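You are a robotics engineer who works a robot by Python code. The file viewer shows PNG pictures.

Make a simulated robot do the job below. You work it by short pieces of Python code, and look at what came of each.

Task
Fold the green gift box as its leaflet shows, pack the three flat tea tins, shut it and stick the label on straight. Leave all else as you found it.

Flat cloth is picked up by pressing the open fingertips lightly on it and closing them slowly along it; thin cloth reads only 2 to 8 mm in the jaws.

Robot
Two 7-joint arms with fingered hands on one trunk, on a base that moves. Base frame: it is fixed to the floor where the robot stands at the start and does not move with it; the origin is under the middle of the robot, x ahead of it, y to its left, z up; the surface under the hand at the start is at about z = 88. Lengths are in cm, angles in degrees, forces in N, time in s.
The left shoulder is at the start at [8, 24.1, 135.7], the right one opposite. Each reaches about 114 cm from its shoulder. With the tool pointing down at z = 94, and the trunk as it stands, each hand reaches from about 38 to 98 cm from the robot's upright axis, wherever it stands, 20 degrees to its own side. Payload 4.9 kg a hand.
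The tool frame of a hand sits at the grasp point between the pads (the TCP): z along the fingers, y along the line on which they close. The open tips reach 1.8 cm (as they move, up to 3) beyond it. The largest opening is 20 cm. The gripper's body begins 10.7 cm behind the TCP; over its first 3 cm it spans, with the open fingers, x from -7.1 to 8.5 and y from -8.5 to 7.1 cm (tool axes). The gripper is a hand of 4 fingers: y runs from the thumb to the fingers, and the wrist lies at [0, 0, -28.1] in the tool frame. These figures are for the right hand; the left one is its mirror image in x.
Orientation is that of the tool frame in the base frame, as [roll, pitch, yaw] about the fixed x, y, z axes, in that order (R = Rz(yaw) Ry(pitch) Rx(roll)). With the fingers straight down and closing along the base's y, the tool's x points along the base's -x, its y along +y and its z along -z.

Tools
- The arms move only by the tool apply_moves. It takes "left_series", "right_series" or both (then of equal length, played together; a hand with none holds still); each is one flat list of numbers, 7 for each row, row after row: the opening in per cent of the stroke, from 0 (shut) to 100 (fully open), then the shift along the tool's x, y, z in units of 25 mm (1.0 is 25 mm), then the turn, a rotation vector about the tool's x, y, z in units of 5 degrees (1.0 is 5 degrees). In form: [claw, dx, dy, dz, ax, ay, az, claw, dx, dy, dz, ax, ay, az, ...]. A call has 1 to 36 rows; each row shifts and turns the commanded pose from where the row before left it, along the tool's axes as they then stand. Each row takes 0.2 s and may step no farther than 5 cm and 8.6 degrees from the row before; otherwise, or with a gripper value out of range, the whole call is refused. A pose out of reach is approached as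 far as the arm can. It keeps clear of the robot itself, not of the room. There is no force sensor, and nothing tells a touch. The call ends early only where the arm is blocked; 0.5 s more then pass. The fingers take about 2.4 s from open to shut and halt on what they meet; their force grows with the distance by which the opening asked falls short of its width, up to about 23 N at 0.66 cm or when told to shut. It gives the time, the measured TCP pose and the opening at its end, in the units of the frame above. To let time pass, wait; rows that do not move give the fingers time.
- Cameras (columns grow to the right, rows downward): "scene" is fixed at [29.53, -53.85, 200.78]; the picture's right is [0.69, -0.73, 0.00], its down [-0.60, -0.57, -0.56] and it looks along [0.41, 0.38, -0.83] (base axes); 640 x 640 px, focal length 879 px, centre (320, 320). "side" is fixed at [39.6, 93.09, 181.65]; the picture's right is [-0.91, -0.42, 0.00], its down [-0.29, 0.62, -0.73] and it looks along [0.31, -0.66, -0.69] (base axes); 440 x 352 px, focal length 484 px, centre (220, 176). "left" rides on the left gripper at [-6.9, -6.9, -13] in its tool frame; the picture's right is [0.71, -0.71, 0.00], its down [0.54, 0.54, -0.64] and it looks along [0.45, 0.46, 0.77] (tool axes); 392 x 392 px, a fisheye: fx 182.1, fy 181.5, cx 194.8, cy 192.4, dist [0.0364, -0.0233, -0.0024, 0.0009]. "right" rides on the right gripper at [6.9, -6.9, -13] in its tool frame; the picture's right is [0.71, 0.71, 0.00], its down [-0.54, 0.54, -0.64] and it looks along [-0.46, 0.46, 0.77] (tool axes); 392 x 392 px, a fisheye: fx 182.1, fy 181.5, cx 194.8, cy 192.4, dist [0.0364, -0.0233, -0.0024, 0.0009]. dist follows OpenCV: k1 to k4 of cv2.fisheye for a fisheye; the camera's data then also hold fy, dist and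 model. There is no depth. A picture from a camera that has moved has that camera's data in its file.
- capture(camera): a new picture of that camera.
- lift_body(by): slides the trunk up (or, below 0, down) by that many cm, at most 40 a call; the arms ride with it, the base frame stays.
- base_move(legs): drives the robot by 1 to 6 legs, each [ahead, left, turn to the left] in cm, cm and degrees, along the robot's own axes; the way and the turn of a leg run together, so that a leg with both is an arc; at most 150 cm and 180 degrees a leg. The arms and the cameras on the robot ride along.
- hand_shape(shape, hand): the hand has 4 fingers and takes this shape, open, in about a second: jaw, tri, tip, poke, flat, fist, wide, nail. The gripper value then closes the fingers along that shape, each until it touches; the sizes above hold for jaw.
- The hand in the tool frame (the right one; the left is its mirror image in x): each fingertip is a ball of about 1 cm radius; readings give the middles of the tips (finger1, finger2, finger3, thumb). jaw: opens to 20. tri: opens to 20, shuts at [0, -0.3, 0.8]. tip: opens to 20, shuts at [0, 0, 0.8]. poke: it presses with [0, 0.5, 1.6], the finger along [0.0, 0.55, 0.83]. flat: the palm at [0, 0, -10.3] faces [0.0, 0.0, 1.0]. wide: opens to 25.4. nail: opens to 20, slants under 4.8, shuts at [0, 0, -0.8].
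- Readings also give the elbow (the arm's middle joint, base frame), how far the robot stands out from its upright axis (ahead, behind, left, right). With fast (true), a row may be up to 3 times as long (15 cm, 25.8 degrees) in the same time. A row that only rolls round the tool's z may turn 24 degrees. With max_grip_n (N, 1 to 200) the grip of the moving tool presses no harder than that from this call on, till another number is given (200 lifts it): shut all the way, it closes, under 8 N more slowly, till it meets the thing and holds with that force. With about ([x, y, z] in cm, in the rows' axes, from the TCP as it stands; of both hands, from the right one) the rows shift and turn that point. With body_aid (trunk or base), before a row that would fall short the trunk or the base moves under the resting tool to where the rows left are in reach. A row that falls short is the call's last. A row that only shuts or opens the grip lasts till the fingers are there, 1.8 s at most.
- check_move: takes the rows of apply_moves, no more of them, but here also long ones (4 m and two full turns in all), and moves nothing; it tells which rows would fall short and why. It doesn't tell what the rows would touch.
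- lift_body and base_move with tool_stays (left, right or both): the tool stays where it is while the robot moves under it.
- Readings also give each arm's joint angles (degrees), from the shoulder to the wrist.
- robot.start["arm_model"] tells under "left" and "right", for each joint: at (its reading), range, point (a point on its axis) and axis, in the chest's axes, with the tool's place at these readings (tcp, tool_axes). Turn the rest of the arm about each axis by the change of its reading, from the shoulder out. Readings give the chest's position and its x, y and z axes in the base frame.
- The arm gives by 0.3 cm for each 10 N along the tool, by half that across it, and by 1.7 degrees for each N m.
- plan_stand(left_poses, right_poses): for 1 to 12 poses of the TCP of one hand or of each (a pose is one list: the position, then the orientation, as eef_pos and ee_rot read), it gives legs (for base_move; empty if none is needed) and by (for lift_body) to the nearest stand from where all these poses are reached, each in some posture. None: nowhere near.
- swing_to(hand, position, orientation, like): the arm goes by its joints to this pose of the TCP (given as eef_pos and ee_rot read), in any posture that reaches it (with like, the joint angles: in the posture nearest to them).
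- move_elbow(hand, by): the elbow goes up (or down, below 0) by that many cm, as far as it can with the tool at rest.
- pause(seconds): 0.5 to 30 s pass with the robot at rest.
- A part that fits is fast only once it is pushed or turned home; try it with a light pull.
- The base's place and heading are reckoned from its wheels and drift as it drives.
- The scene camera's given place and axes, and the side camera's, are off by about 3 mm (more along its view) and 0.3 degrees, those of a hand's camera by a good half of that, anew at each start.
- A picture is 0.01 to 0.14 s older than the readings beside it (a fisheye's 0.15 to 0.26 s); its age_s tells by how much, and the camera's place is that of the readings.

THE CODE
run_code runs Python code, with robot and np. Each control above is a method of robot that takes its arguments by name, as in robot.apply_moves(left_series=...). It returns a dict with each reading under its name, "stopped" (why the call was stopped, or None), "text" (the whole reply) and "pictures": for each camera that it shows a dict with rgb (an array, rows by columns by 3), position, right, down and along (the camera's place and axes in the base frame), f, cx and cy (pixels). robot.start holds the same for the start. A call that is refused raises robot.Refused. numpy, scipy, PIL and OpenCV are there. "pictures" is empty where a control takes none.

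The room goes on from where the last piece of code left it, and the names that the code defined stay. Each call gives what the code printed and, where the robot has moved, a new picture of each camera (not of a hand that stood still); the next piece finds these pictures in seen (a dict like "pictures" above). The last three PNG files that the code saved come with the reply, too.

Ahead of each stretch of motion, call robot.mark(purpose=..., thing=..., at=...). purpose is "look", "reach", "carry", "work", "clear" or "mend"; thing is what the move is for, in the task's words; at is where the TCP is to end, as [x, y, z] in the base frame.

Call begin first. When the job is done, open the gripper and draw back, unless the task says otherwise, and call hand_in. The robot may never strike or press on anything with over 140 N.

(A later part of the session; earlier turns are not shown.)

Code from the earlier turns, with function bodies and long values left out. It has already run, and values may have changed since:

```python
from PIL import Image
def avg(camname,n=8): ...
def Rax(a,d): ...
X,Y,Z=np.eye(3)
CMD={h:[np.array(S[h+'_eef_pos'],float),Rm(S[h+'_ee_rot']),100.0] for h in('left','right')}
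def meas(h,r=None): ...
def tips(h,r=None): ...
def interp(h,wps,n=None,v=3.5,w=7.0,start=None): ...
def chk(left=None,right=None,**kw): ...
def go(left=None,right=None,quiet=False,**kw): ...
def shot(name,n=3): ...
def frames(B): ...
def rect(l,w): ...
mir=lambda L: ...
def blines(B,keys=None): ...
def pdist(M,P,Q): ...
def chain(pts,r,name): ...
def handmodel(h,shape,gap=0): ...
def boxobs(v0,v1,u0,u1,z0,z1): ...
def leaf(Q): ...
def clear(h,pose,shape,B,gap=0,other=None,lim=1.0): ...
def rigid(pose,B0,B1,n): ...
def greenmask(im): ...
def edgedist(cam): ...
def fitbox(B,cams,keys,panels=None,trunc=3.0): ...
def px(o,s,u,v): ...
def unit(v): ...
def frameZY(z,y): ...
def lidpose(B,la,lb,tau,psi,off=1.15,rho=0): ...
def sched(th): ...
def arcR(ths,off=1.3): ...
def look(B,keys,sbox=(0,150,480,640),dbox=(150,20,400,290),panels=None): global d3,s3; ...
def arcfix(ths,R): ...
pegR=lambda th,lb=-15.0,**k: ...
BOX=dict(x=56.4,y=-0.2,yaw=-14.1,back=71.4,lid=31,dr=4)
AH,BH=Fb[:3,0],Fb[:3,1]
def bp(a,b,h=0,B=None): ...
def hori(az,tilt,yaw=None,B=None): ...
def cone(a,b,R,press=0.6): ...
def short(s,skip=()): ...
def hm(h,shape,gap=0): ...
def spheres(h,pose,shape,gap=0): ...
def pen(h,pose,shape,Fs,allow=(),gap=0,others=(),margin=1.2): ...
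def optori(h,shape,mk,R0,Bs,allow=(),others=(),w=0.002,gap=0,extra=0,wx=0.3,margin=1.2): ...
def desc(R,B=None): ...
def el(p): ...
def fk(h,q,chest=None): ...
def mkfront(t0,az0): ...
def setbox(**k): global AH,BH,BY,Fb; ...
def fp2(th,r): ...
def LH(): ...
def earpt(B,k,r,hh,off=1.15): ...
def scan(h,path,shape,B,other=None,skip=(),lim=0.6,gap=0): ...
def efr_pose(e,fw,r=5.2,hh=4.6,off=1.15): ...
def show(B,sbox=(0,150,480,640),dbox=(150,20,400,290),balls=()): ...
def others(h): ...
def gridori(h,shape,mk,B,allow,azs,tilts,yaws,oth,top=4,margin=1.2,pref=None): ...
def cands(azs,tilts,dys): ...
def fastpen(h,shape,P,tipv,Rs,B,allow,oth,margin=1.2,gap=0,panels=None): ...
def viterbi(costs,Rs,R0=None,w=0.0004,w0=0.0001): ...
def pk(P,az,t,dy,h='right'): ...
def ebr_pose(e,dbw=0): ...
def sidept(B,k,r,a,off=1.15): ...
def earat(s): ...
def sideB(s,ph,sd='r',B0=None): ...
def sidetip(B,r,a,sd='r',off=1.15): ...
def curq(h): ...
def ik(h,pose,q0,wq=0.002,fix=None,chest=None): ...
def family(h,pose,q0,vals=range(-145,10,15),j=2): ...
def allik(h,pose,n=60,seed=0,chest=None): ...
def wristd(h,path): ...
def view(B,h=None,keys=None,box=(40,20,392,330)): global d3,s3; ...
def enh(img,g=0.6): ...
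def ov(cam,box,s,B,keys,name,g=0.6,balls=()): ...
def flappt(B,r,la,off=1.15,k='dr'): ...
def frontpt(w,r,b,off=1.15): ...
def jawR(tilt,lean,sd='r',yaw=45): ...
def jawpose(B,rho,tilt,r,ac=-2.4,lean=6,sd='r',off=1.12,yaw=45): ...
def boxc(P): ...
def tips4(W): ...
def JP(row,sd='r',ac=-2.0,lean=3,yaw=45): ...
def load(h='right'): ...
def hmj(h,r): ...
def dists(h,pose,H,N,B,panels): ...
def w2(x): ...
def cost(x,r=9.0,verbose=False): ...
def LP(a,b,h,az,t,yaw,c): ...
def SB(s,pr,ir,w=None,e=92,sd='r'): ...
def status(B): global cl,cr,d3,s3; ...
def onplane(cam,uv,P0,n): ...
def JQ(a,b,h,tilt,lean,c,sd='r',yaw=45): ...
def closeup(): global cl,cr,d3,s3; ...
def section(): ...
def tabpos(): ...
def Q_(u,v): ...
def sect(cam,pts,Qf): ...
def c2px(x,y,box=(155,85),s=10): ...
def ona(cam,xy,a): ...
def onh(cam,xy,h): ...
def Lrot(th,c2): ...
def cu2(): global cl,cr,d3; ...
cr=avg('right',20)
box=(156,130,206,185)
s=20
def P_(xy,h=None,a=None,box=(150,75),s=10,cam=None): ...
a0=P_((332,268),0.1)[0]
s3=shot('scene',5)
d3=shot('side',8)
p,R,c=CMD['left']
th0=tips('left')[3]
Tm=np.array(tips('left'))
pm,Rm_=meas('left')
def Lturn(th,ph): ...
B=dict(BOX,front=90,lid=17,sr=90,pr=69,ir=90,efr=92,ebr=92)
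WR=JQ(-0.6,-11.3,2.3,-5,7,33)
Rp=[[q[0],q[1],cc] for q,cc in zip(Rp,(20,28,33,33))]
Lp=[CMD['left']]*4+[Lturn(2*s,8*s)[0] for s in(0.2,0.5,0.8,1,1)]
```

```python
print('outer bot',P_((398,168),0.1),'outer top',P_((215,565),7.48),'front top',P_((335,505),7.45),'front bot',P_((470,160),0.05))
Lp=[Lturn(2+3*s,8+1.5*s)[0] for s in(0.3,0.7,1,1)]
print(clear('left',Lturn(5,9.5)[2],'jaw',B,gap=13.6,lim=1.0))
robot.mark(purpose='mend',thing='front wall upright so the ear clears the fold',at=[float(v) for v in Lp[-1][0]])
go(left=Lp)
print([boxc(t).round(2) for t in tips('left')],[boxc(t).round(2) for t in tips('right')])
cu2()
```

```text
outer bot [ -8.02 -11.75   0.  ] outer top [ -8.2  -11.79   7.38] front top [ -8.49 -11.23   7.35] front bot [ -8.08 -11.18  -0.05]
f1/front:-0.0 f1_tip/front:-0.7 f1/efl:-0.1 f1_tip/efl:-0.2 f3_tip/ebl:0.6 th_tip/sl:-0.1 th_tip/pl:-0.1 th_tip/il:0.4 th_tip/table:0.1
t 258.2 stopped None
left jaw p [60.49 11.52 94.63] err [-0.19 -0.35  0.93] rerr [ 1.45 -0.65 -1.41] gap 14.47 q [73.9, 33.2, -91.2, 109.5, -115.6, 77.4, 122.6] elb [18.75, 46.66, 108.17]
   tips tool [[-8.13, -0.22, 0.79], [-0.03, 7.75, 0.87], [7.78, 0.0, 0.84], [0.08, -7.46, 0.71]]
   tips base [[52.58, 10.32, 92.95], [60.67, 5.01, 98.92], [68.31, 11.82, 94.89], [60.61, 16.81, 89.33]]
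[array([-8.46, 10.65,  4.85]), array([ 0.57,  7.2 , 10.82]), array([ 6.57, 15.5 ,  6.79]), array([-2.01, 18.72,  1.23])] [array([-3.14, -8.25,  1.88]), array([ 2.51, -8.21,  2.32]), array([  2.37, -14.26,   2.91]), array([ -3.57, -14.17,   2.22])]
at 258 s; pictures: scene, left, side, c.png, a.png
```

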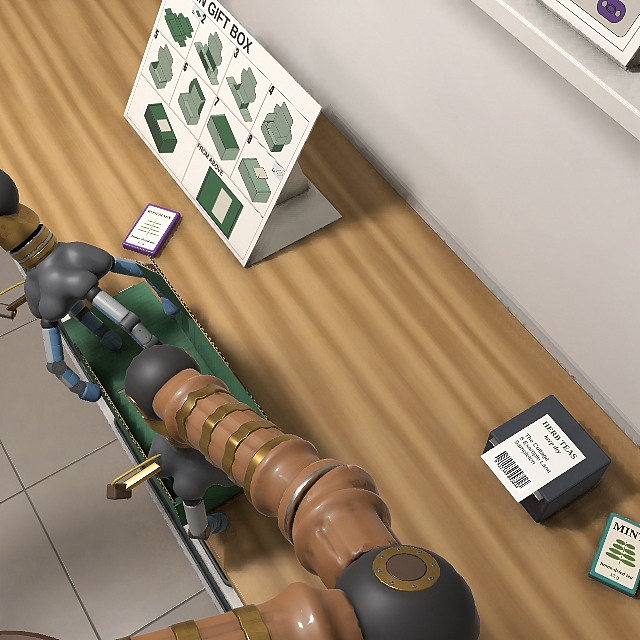

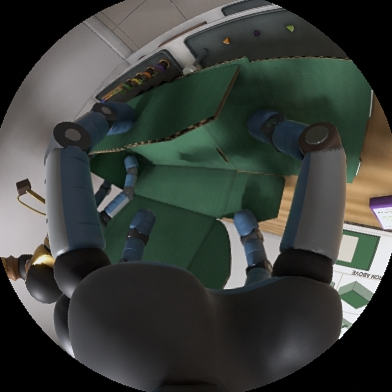

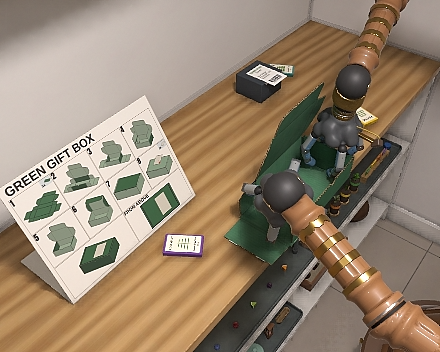

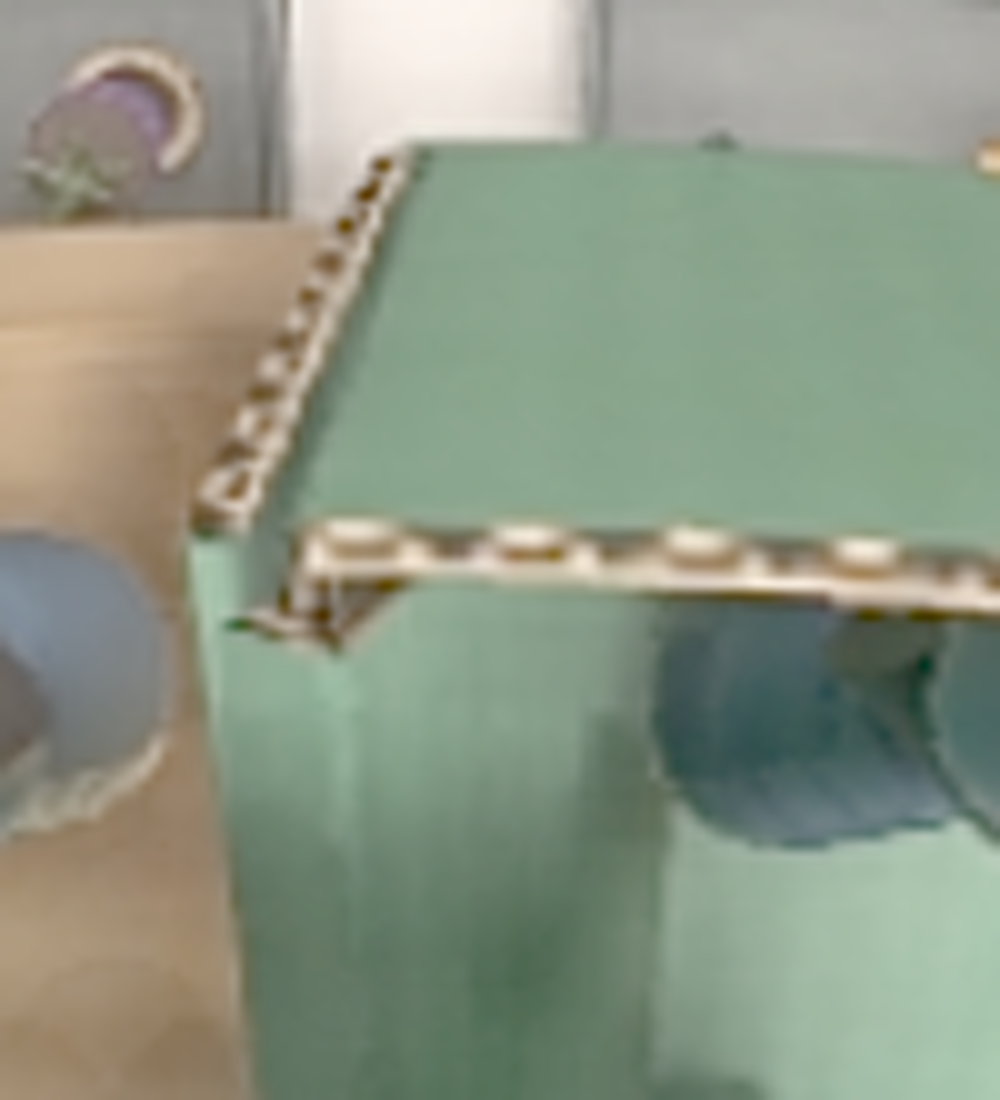

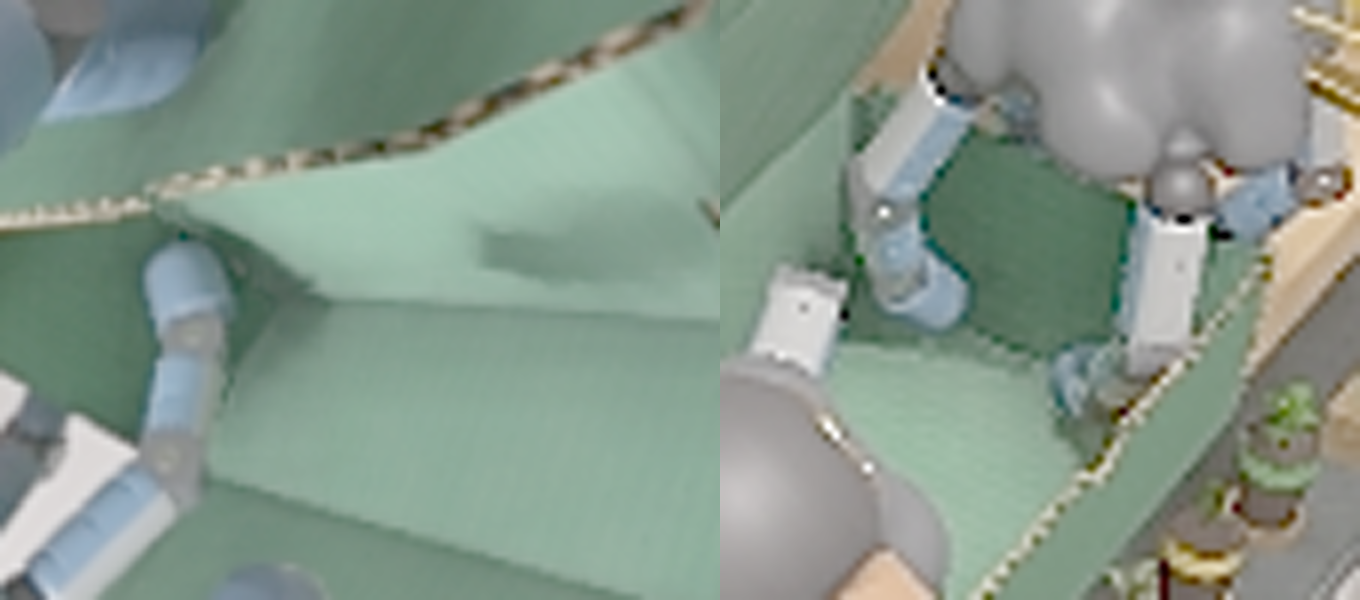

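```python
Rp=[JQ(a,b,h,-5,7,cc) for a,b,h,cc in[(-0.55,-11.3,2.3,27),(-0.55,-11.3,2.3,21),(-0.6,-11.35,2.25,15),(-0.7,-11.4,2.15,9),(-0.7,-11.45,2.0,3),(-0.7,-11.5,1.85,0),(-0.7,-11.5,1.75,0),(-0.7,-11.5,1.7,0),(-0.7,-11.5,1.7,0),(-0.7,-11.5,1.7,0),(-0.7,-11.5,1.7,0)]]
robot.mark(purpose='work',thing='right inner side panel, tabs into slots',at=[float(v) for v in Rp[-1][0]])
go(right=Rp)
print([boxc(t).round(2) for t in tips('left')],[boxc(t).round(2) for t in tips('right')])
cu2()
```

```text
t 262.4 stopped None
right jaw p [ 55.45 -12.54  91.41] err [0.13 0.35 0.87] rerr [ 0.71 -0.43  0.12] gap 3.65 q [35.6, 81.3, -120.7, 114.6, 60.8, -72.0, 56.1] elb [46.11, -46.91, 137.08]
   tips tool [[1.34, 0.36, 0.1], [0.28, 1.54, 0.11], [-1.39, -0.22, -0.02], [0.01, -1.57, 0.18]]
   tips base [[55.06, -11.23, 91.14], [56.61, -11.49, 91.32], [56.0, -13.82, 91.62], [54.14, -13.39, 91.17]]
[array([-8.2 , 10.58,  4.93]), array([ 0.54,  7.2 , 10.8 ]), array([ 6.55, 15.53,  6.85]), array([-2.  , 18.76,  1.25])] [array([-1.42, -9.87,  3.04]), array([ 0.16, -9.78,  3.22]), array([  0.06, -12.19,   3.52]), array([ -1.85, -12.17,   3.07])]
at 262 s; pictures: scene, right, side, c.png, a.png
```

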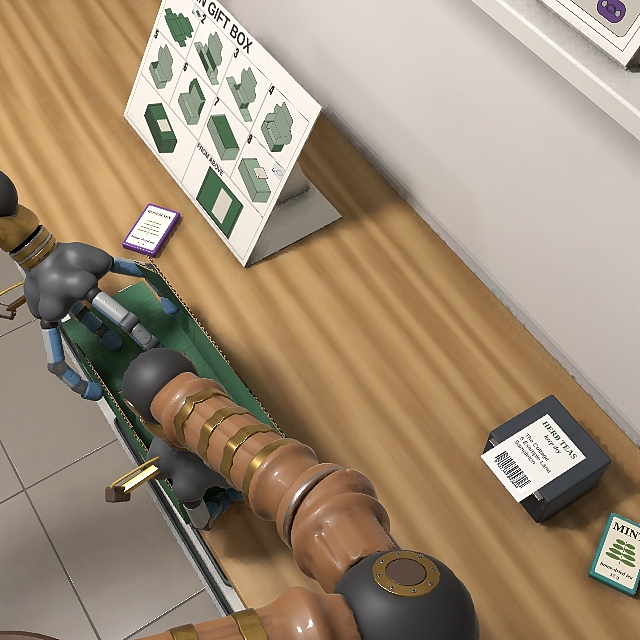

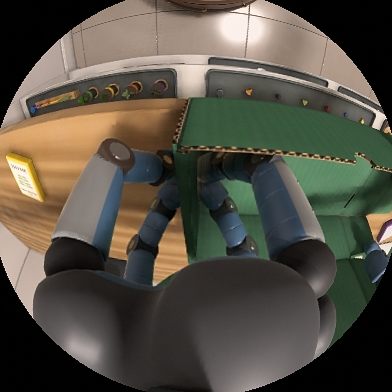

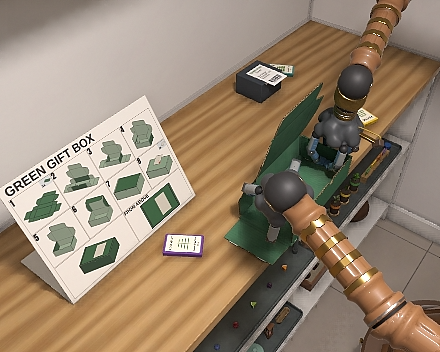

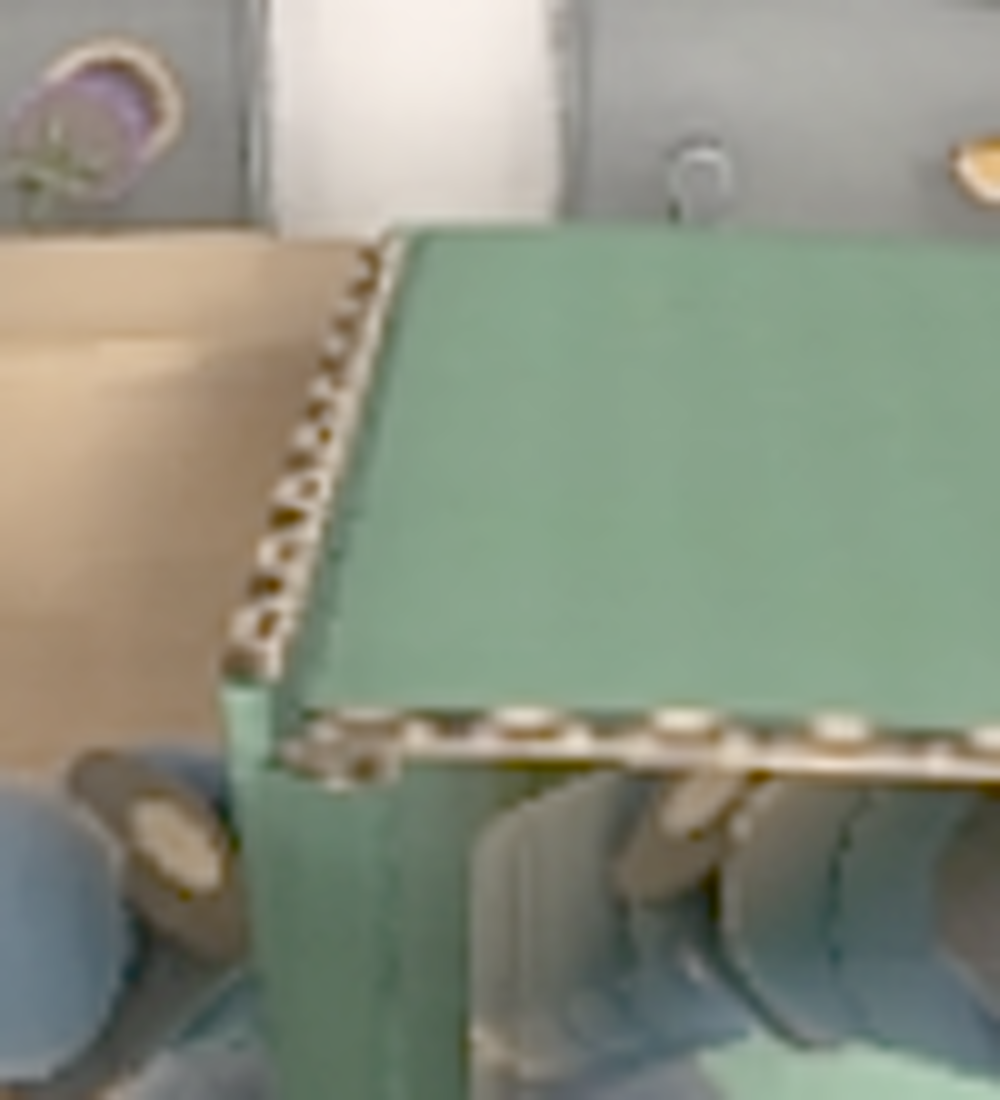

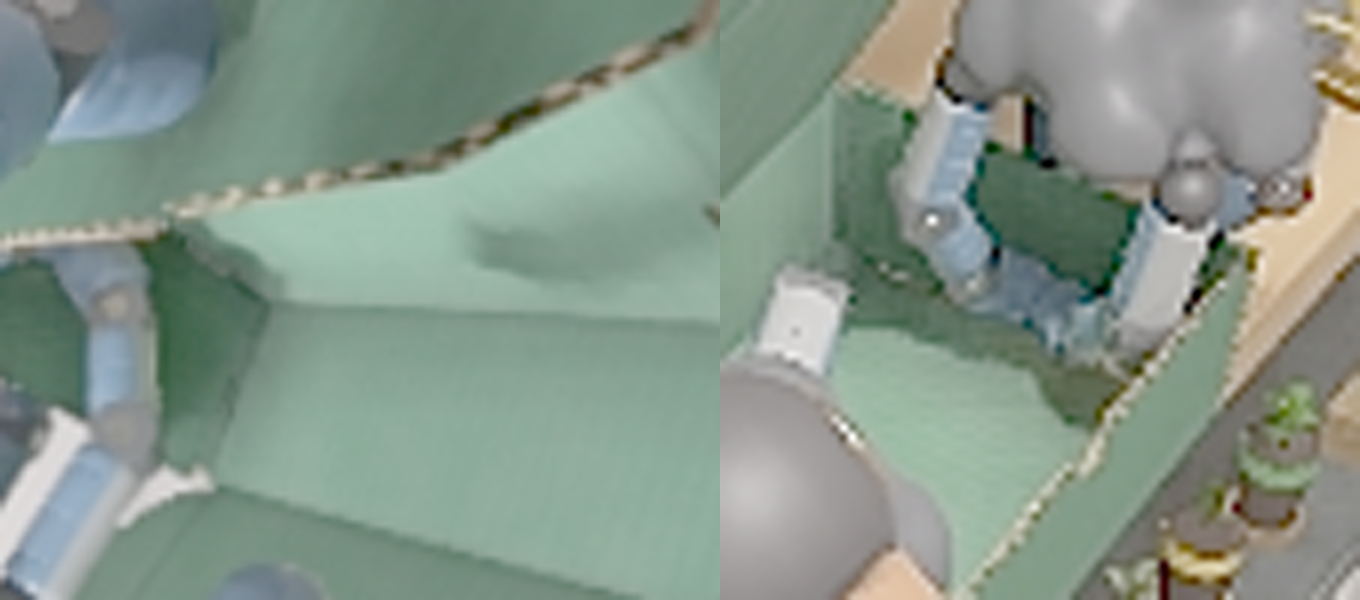

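```python
Rp=[JQ(a,b,h,-5,l,cc) for a,b,h,l,cc in[(-0.7,-11.4,1.75,7,12),(-0.5,-11.3,1.9,6.5,20),(-0.3,-11.2,2.1,6,26),(0,-11.1,2.3,5.5,30),(0,-11.1,2.5,5,32),(0,-11.1,2.6,5,32)]]
robot.mark(purpose='clear',thing='right side wall of the box',at=[float(v) for v in Rp[-1][0]])
go(right=Rp)
print([boxc(t).round(2) for t in tips('left')],[boxc(t).round(2) for t in tips('right')])
cu2()
```

```text
t 264.1 stopped None
right jaw p [ 56.35 -12.75  91.58] err [ 0.23 -0.1   0.14] rerr [ 0.2   0.37 -0.31] gap 7.01 q [35.2, 81.5, -119.3, 111.9, 65.3, -72.3, 52.8] elb [45.85, -46.47, 137.25]
   tips tool [[5.13, -0.02, 0.79], [-0.12, 5.17, 0.92], [-3.9, -0.02, 0.64], [-0.01, -4.15, 0.81]]
   tips base [[53.67, -8.52, 90.2], [60.85, -10.2, 90.66], [58.43, -16.11, 91.4], [52.89, -15.04, 90.79]]
[array([-8.17, 10.77,  5.04]), array([ 0.56,  7.21, 10.94]), array([ 6.61, 15.48,  6.95]), array([-1.96, 18.79,  1.4 ])] [array([-3.35, -7.52,  2.1 ]), array([ 4.02, -7.61,  2.56]), array([  2.92, -13.9 ,   3.3 ]), array([ -2.72, -14.06,   2.69])]
at 265 s; pictures: scene, right, side, c.png, a.png
```

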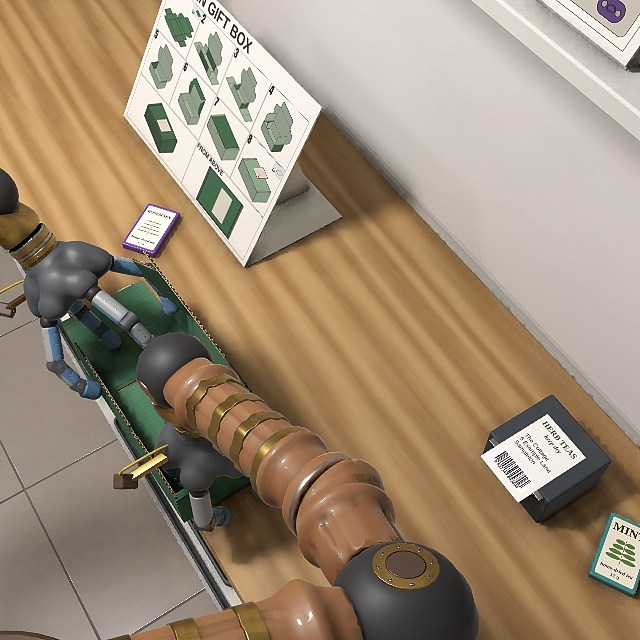

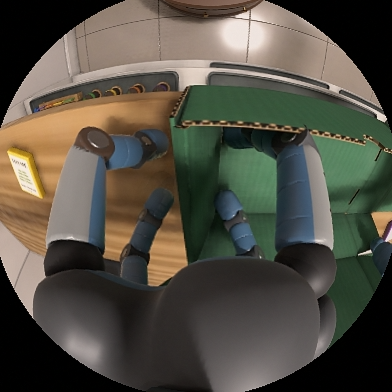

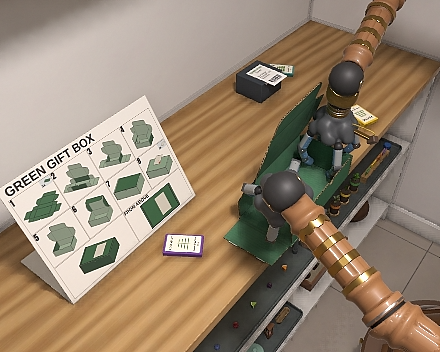

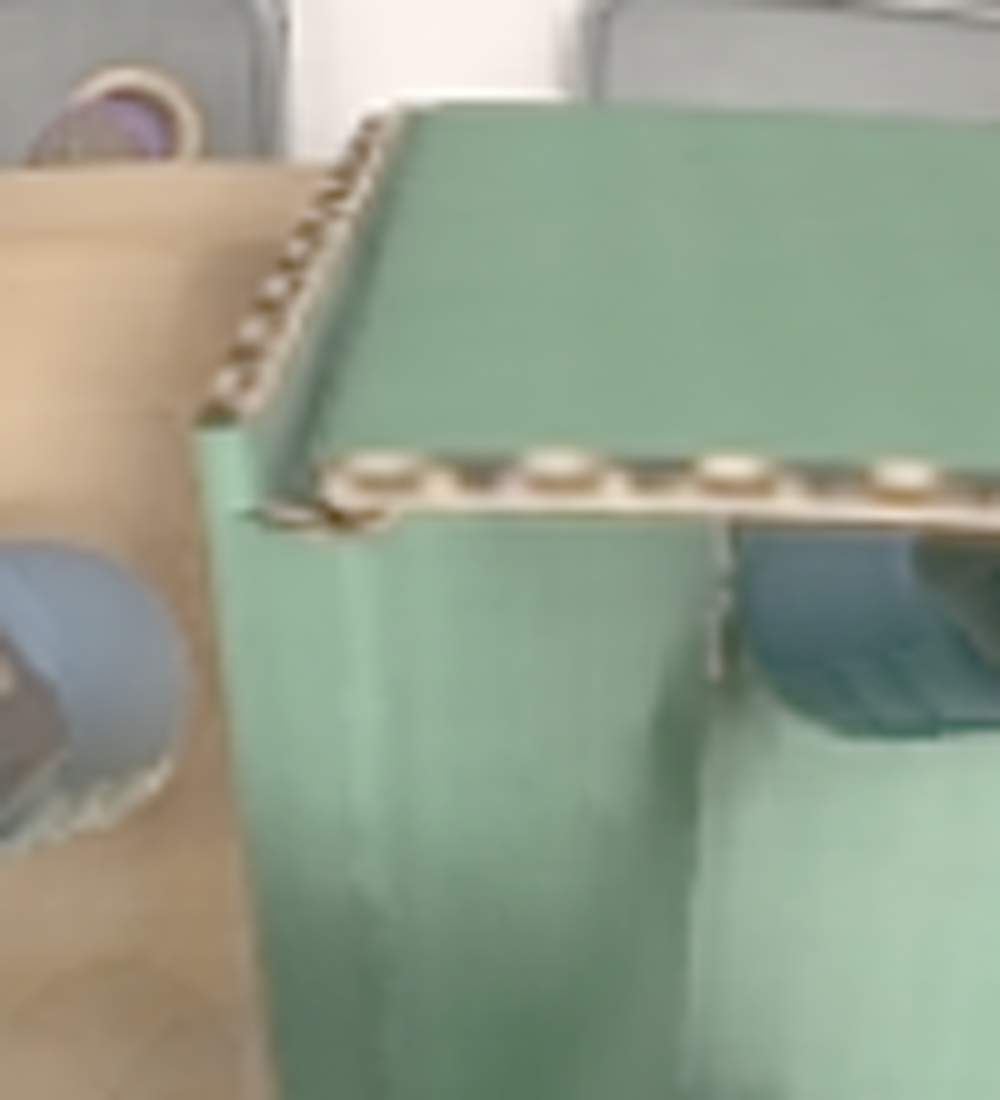

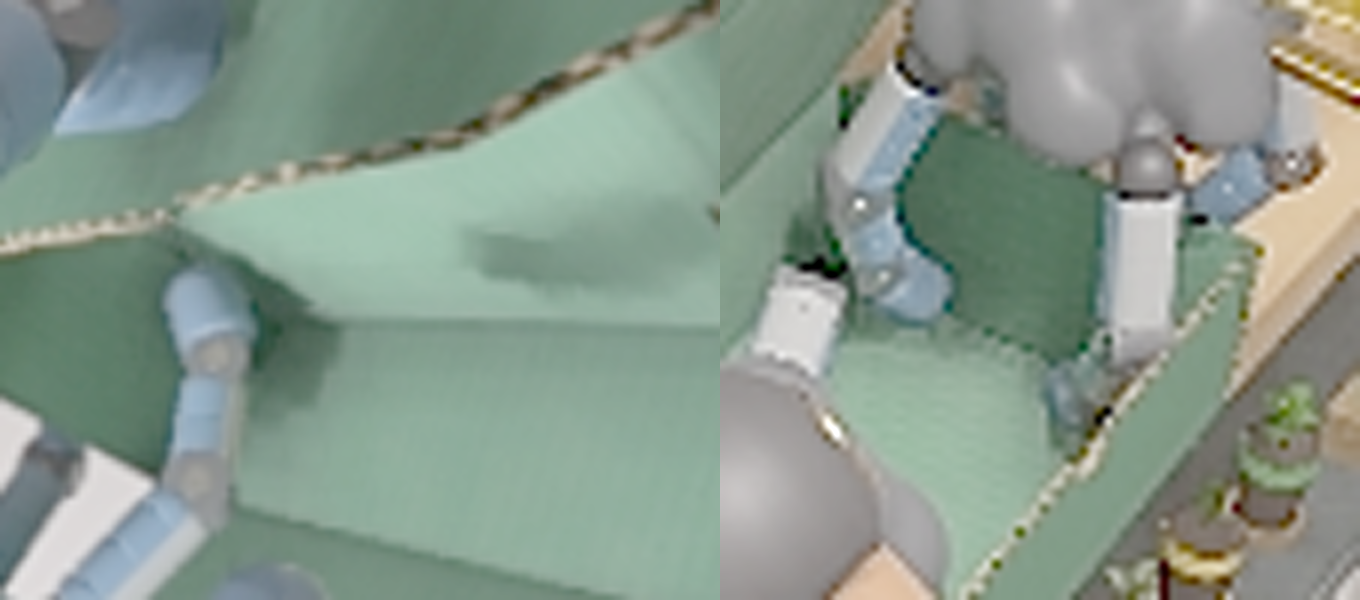

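```python
Rp=interp('right',[JQ(-0.2,-10.95,2.2,-3,4,25)],n=4); Rp+=[Rp[-1]]
robot.mark(purpose='mend',thing='right inner side panel, tabs into slots',at=[float(v) for v in JQ(-0.2,-12.5,1.7,-3,4,25)[0]])
go(right=Rp)
print([boxc(t).round(2) for t in tips('right')],[boxc(t).round(2) for t in tips4(CMD['right'])])
cu2()
```

```text
t 266.1 stopped None
right jaw p [ 55.85 -12.48  91.22] err [-0.12  0.02  0.17] rerr [-0.11  0.07  0.13] gap 4.83 q [36.1, 81.2, -119.8, 112.2, 65.1, -70.2, 51.7] elb [45.66, -47.0, 136.93]
   tips tool [[3.3, 0.09, 0.88], [0.1, 3.45, 0.84], [-3.35, 0.03, 0.85], [-0.03, -3.31, 0.84]]
   tips base [[54.2, -9.72, 90.06], [58.75, -10.59, 90.41], [57.72, -15.33, 90.67], [53.13, -14.35, 90.35]]
[array([-2.58, -8.57,  1.96]), array([ 2.05, -8.45,  2.31]), array([  2.06, -13.3 ,   2.57]), array([ -2.63, -13.32,   2.25])] [array([-2.66, -8.48,  1.8 ]), array([ 2.28, -8.48,  2.14]), array([  2.26, -13.42,   2.4 ]), array([ -2.68, -13.42,   2.06])]
at 266 s; pictures: scene, right, side, c.png, a.png
```

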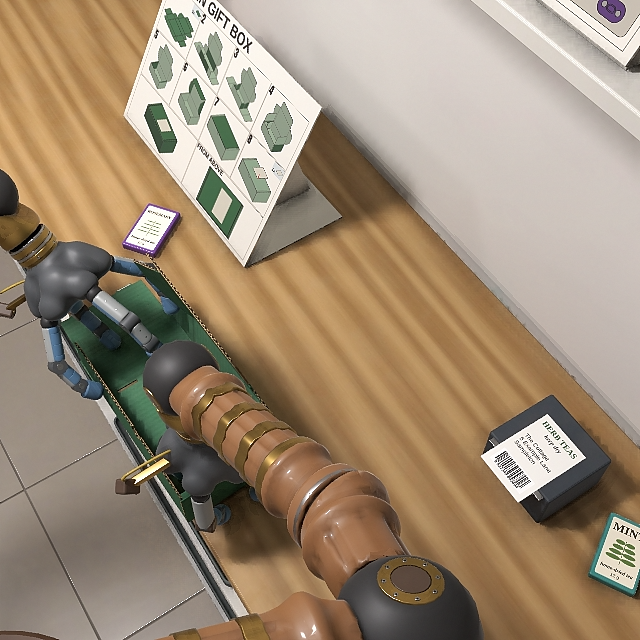

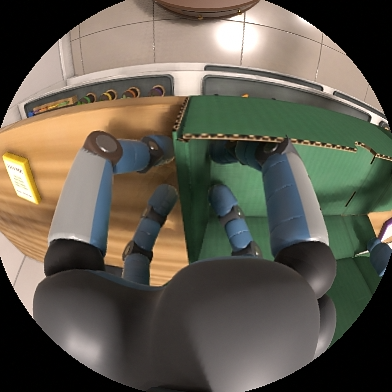

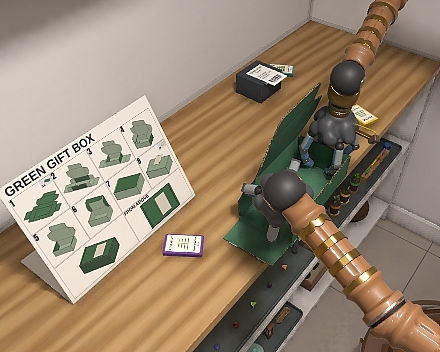

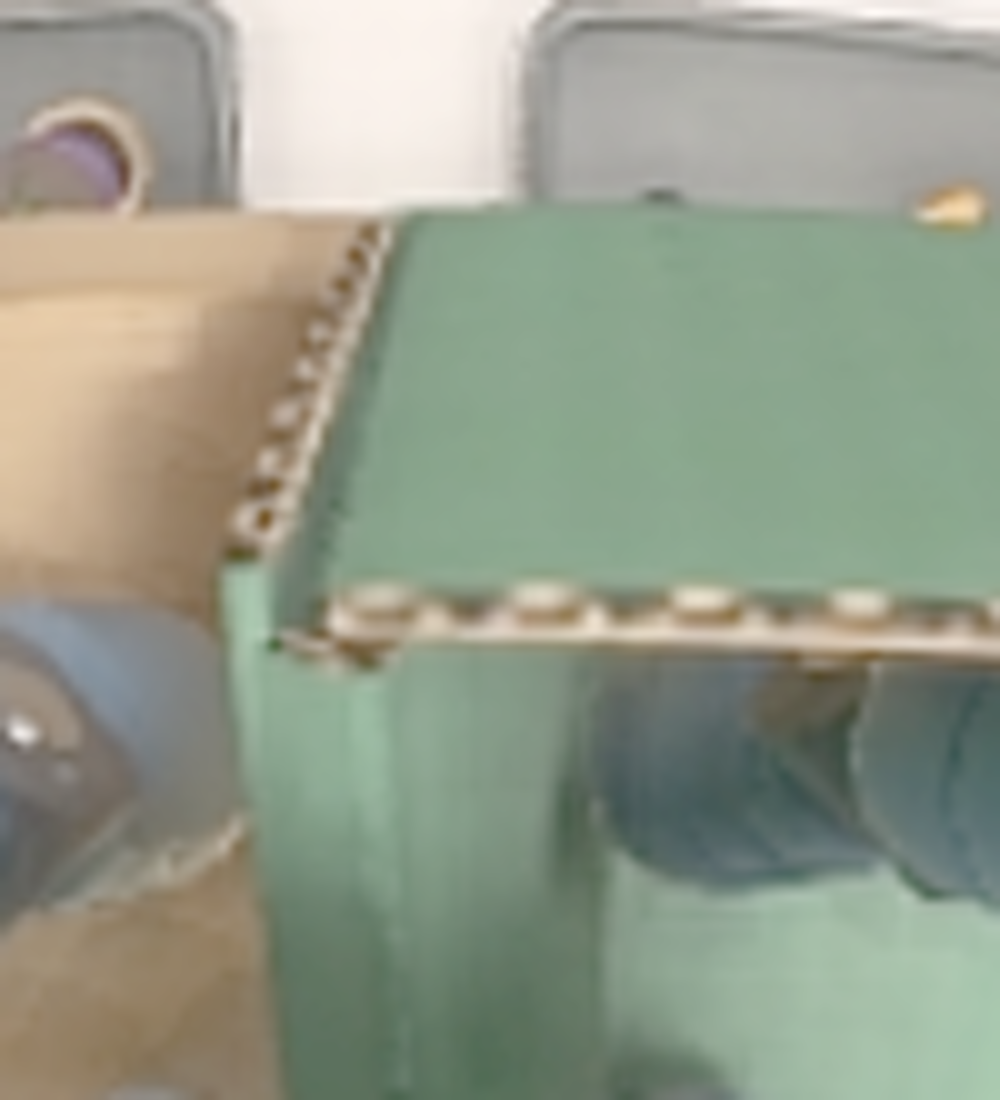

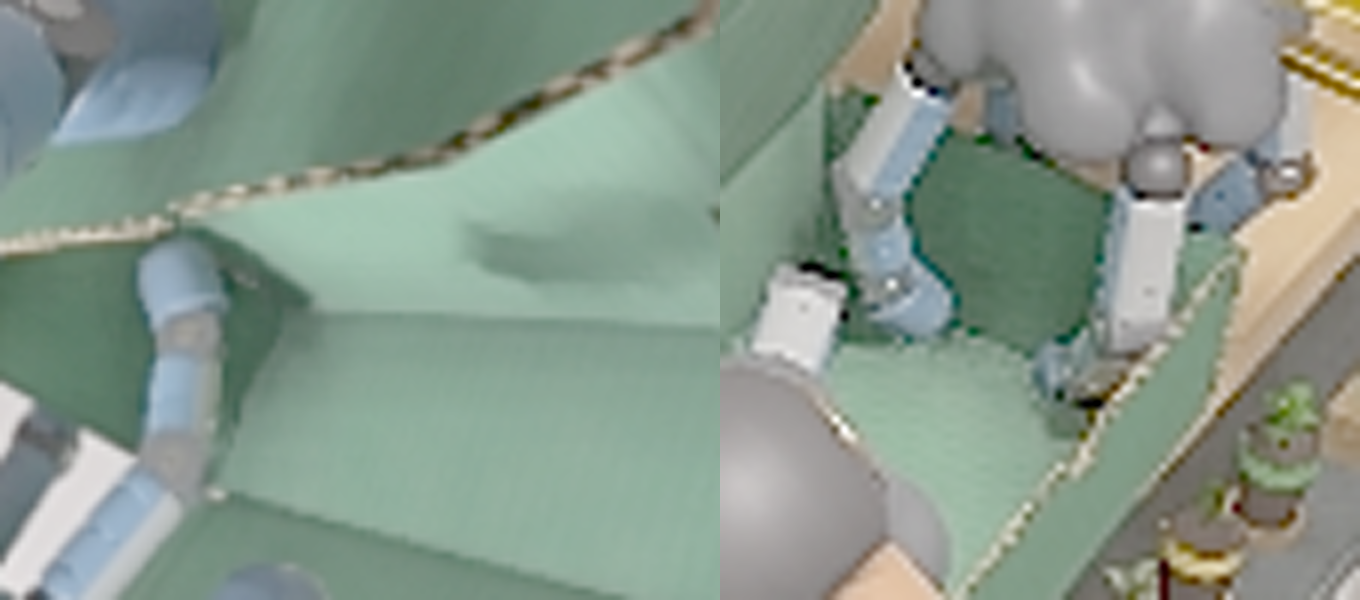

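```python
def creep(b0,b1,h0,h1,n): return [JQ(-0.2,b0+(b1-b0)*s,h0+(h1-h0)*s,-3,4,25) for s in np.arange(1,n+1)/n]
go(right=creep(-10.95,-11.75,2.2,1.95,7))
print([boxc(t).round(2) for t in tips('right')])
def strip():
    c=avg('right',12); return ov(c,(160,90,230,225),7,B,None,None,0.42),c
i1,c1=strip()
go(right=creep(-11.75,-12.1,1.95,1.75,9))
print([boxc(t).round(2) for t in tips('right')])
i2,c2=strip()
Image.fromarray(np.hstack([i1,i2])).save('b.png')
cu2()
```

```text
t 268.0 stopped None
right jaw p [ 55.84 -13.03  90.99] err [0.05 0.25 0.19] rerr [-0.07  0.21 -0.28] gap 4.99 q [36.9, 81.1, -120.0, 112.3, 65.0, -70.0, 51.4] elb [45.09, -47.44, 137.19]
   tips tool [[3.46, -0.08, 0.87], [-0.05, 3.47, 0.77], [-3.6, 0.1, 0.81], [-0.07, -3.48, 0.9]]
   tips base [[53.98, -10.21, 89.83], [58.84, -11.27, 90.26], [57.88, -16.07, 90.49], [52.98, -15.01, 90.07]]
[array([-2.69, -9.1 ,  1.73]), array([ 2.29, -9.09,  2.16]), array([  2.38, -13.98,   2.39]), array([ -2.63, -14.  ,   1.97])]
t 270.3 stopped None
right jaw p [ 55.55 -13.53  90.8 ] err [-0.17  0.09  0.2 ] rerr [-0.02  0.12 -0.17] gap 4.99 q [37.5, 81.1, -120.3, 112.6, 64.6, -69.8, 51.2] elb [44.96, -48.16, 136.91]
   tips tool [[3.49, 0.06, 0.79], [0.02, 3.5, 0.78], [-3.6, 0.1, 0.81], [-0.07, -3.48, 0.9]]
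   tips base [[53.79, -10.61, 89.72], [58.54, -11.69, 90.06], [57.6, -16.56, 90.3], [52.7, -15.51, 89.87]]
[array([-2.79, -9.53,  1.62]), array([ 2.08, -9.57,  1.96]), array([  2.21, -14.53,   2.2 ]), array([ -2.8 , -14.55,   1.77])]
at 270 s; pictures: scene, right, side, b.png, c.png, a.png
```

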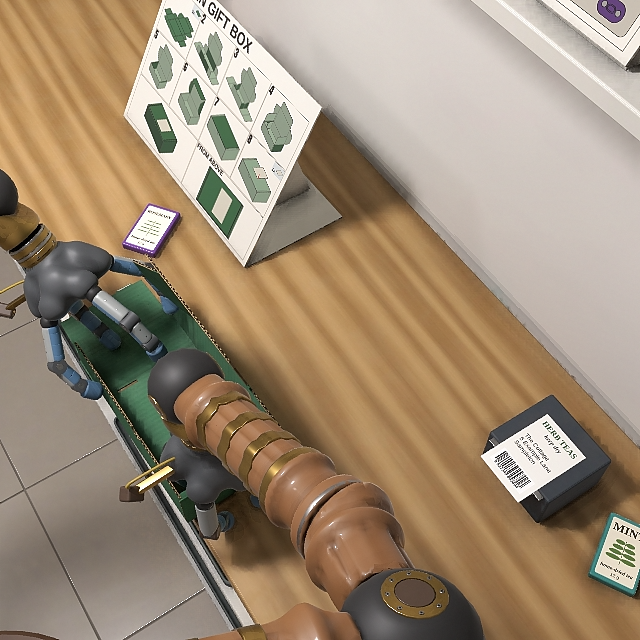

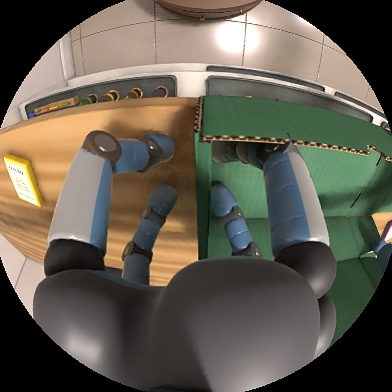

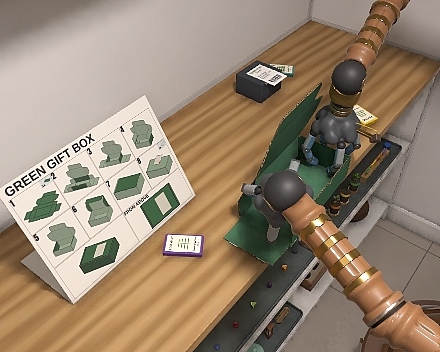

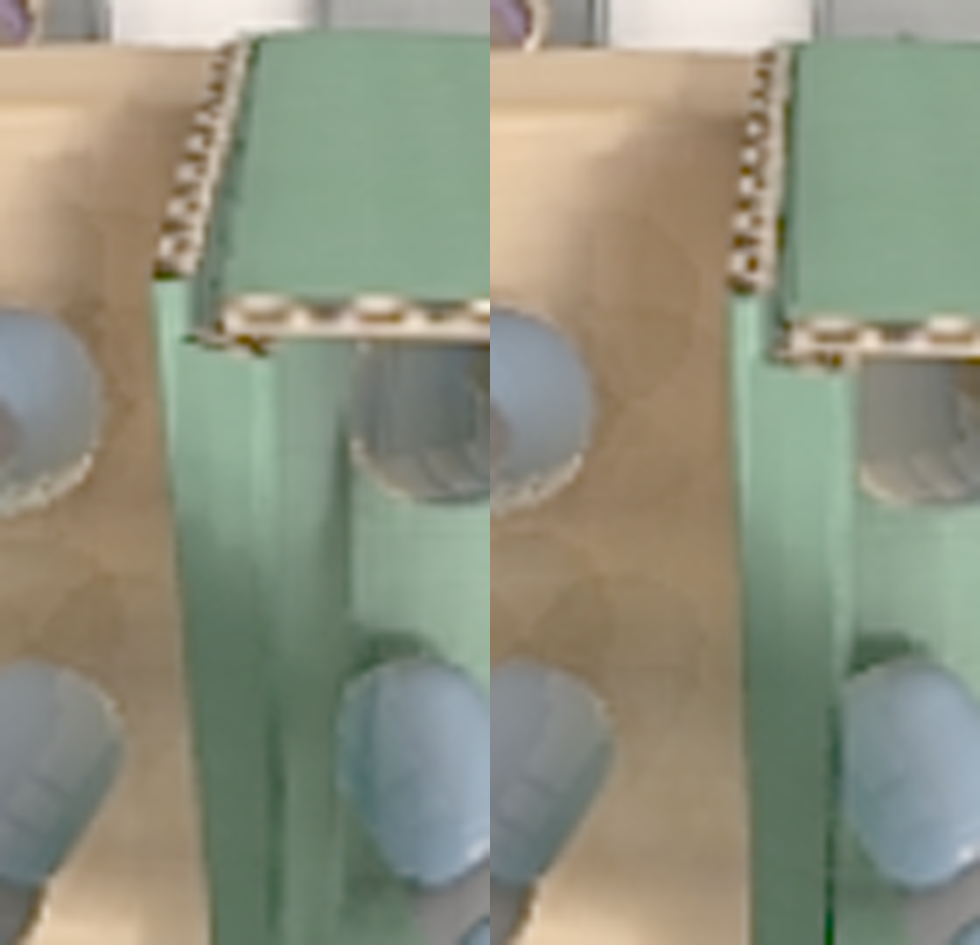

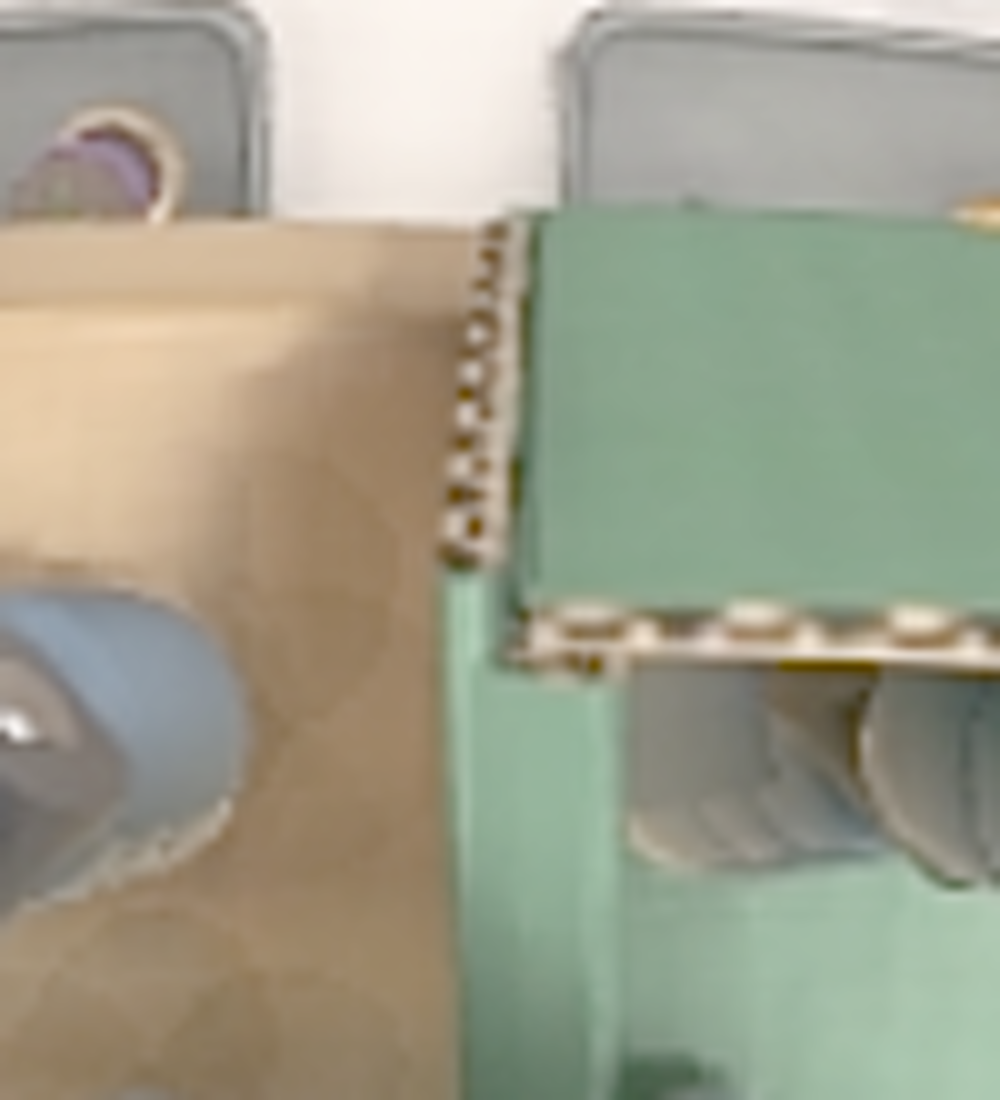

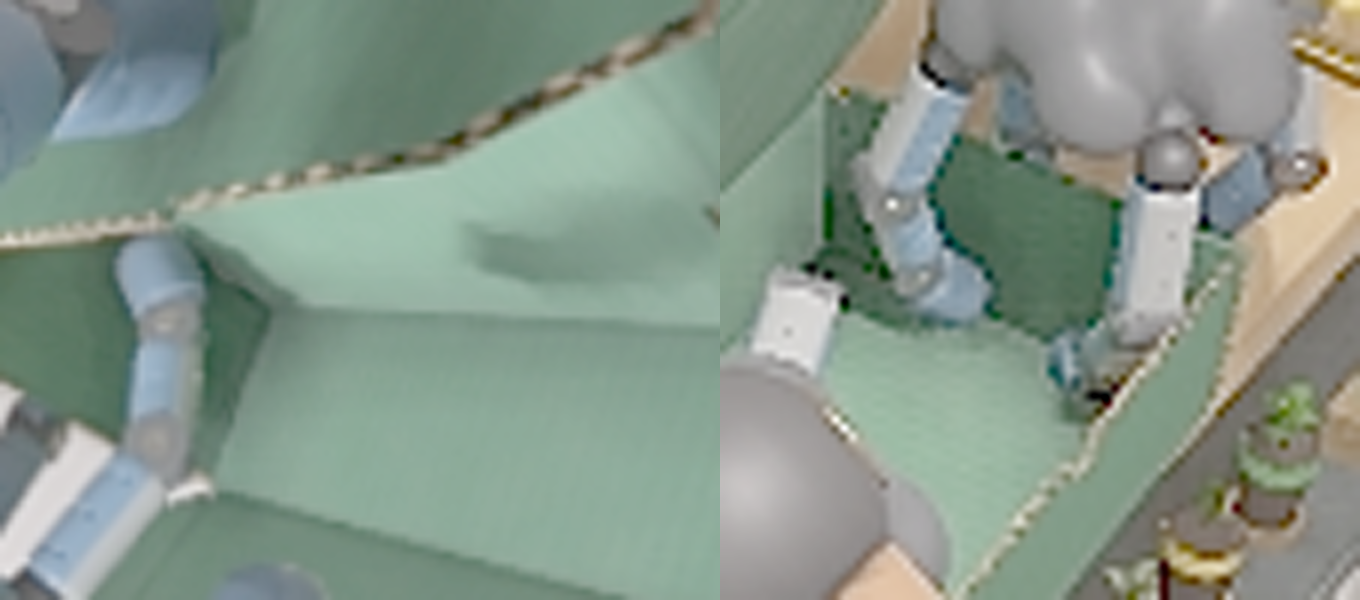

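```python
robot.mark(purpose='clear',thing='right side wall of the box',at=[float(v) for v in JQ(-0.2,-11.1,1.8,-3,4,25)[0]])
go(right=creep(-12.1,-11.8,1.75,1.75,3)+creep(-11.8,-11.1,1.75,1.8,3))
print([boxc(t).round(2) for t in tips('right')])
i3,c3=strip()
Image.fromarray(np.hstack([i1,i2,i3])).save('b.png')
cu2()
```

```text
t 271.8 stopped None
right jaw p [ 55.91 -12.76  90.8 ] err [-0.02 -0.12  0.15] rerr [0.06 0.17 0.03] gap 5.06 q [36.6, 80.7, -119.9, 112.0, 64.7, -70.1, 51.3] elb [45.11, -47.07, 136.42]
   tips tool [[3.39, 0.04, 0.84], [-0.05, 3.4, 0.8], [-3.6, 0.1, 0.81], [-0.07, -3.48, 0.9]]
   tips base [[54.17, -9.94, 89.68], [58.85, -11.02, 90.04], [57.97, -15.78, 90.3], [53.06, -14.75, 89.87]]
[array([-2.56, -8.8 ,  1.58]), array([ 2.24, -8.85,  1.94]), array([  2.4 , -13.69,   2.2 ]), array([ -2.61, -13.73,   1.77])]
at 272 s; pictures: scene, right, side, b.png, c.png, a.png
```

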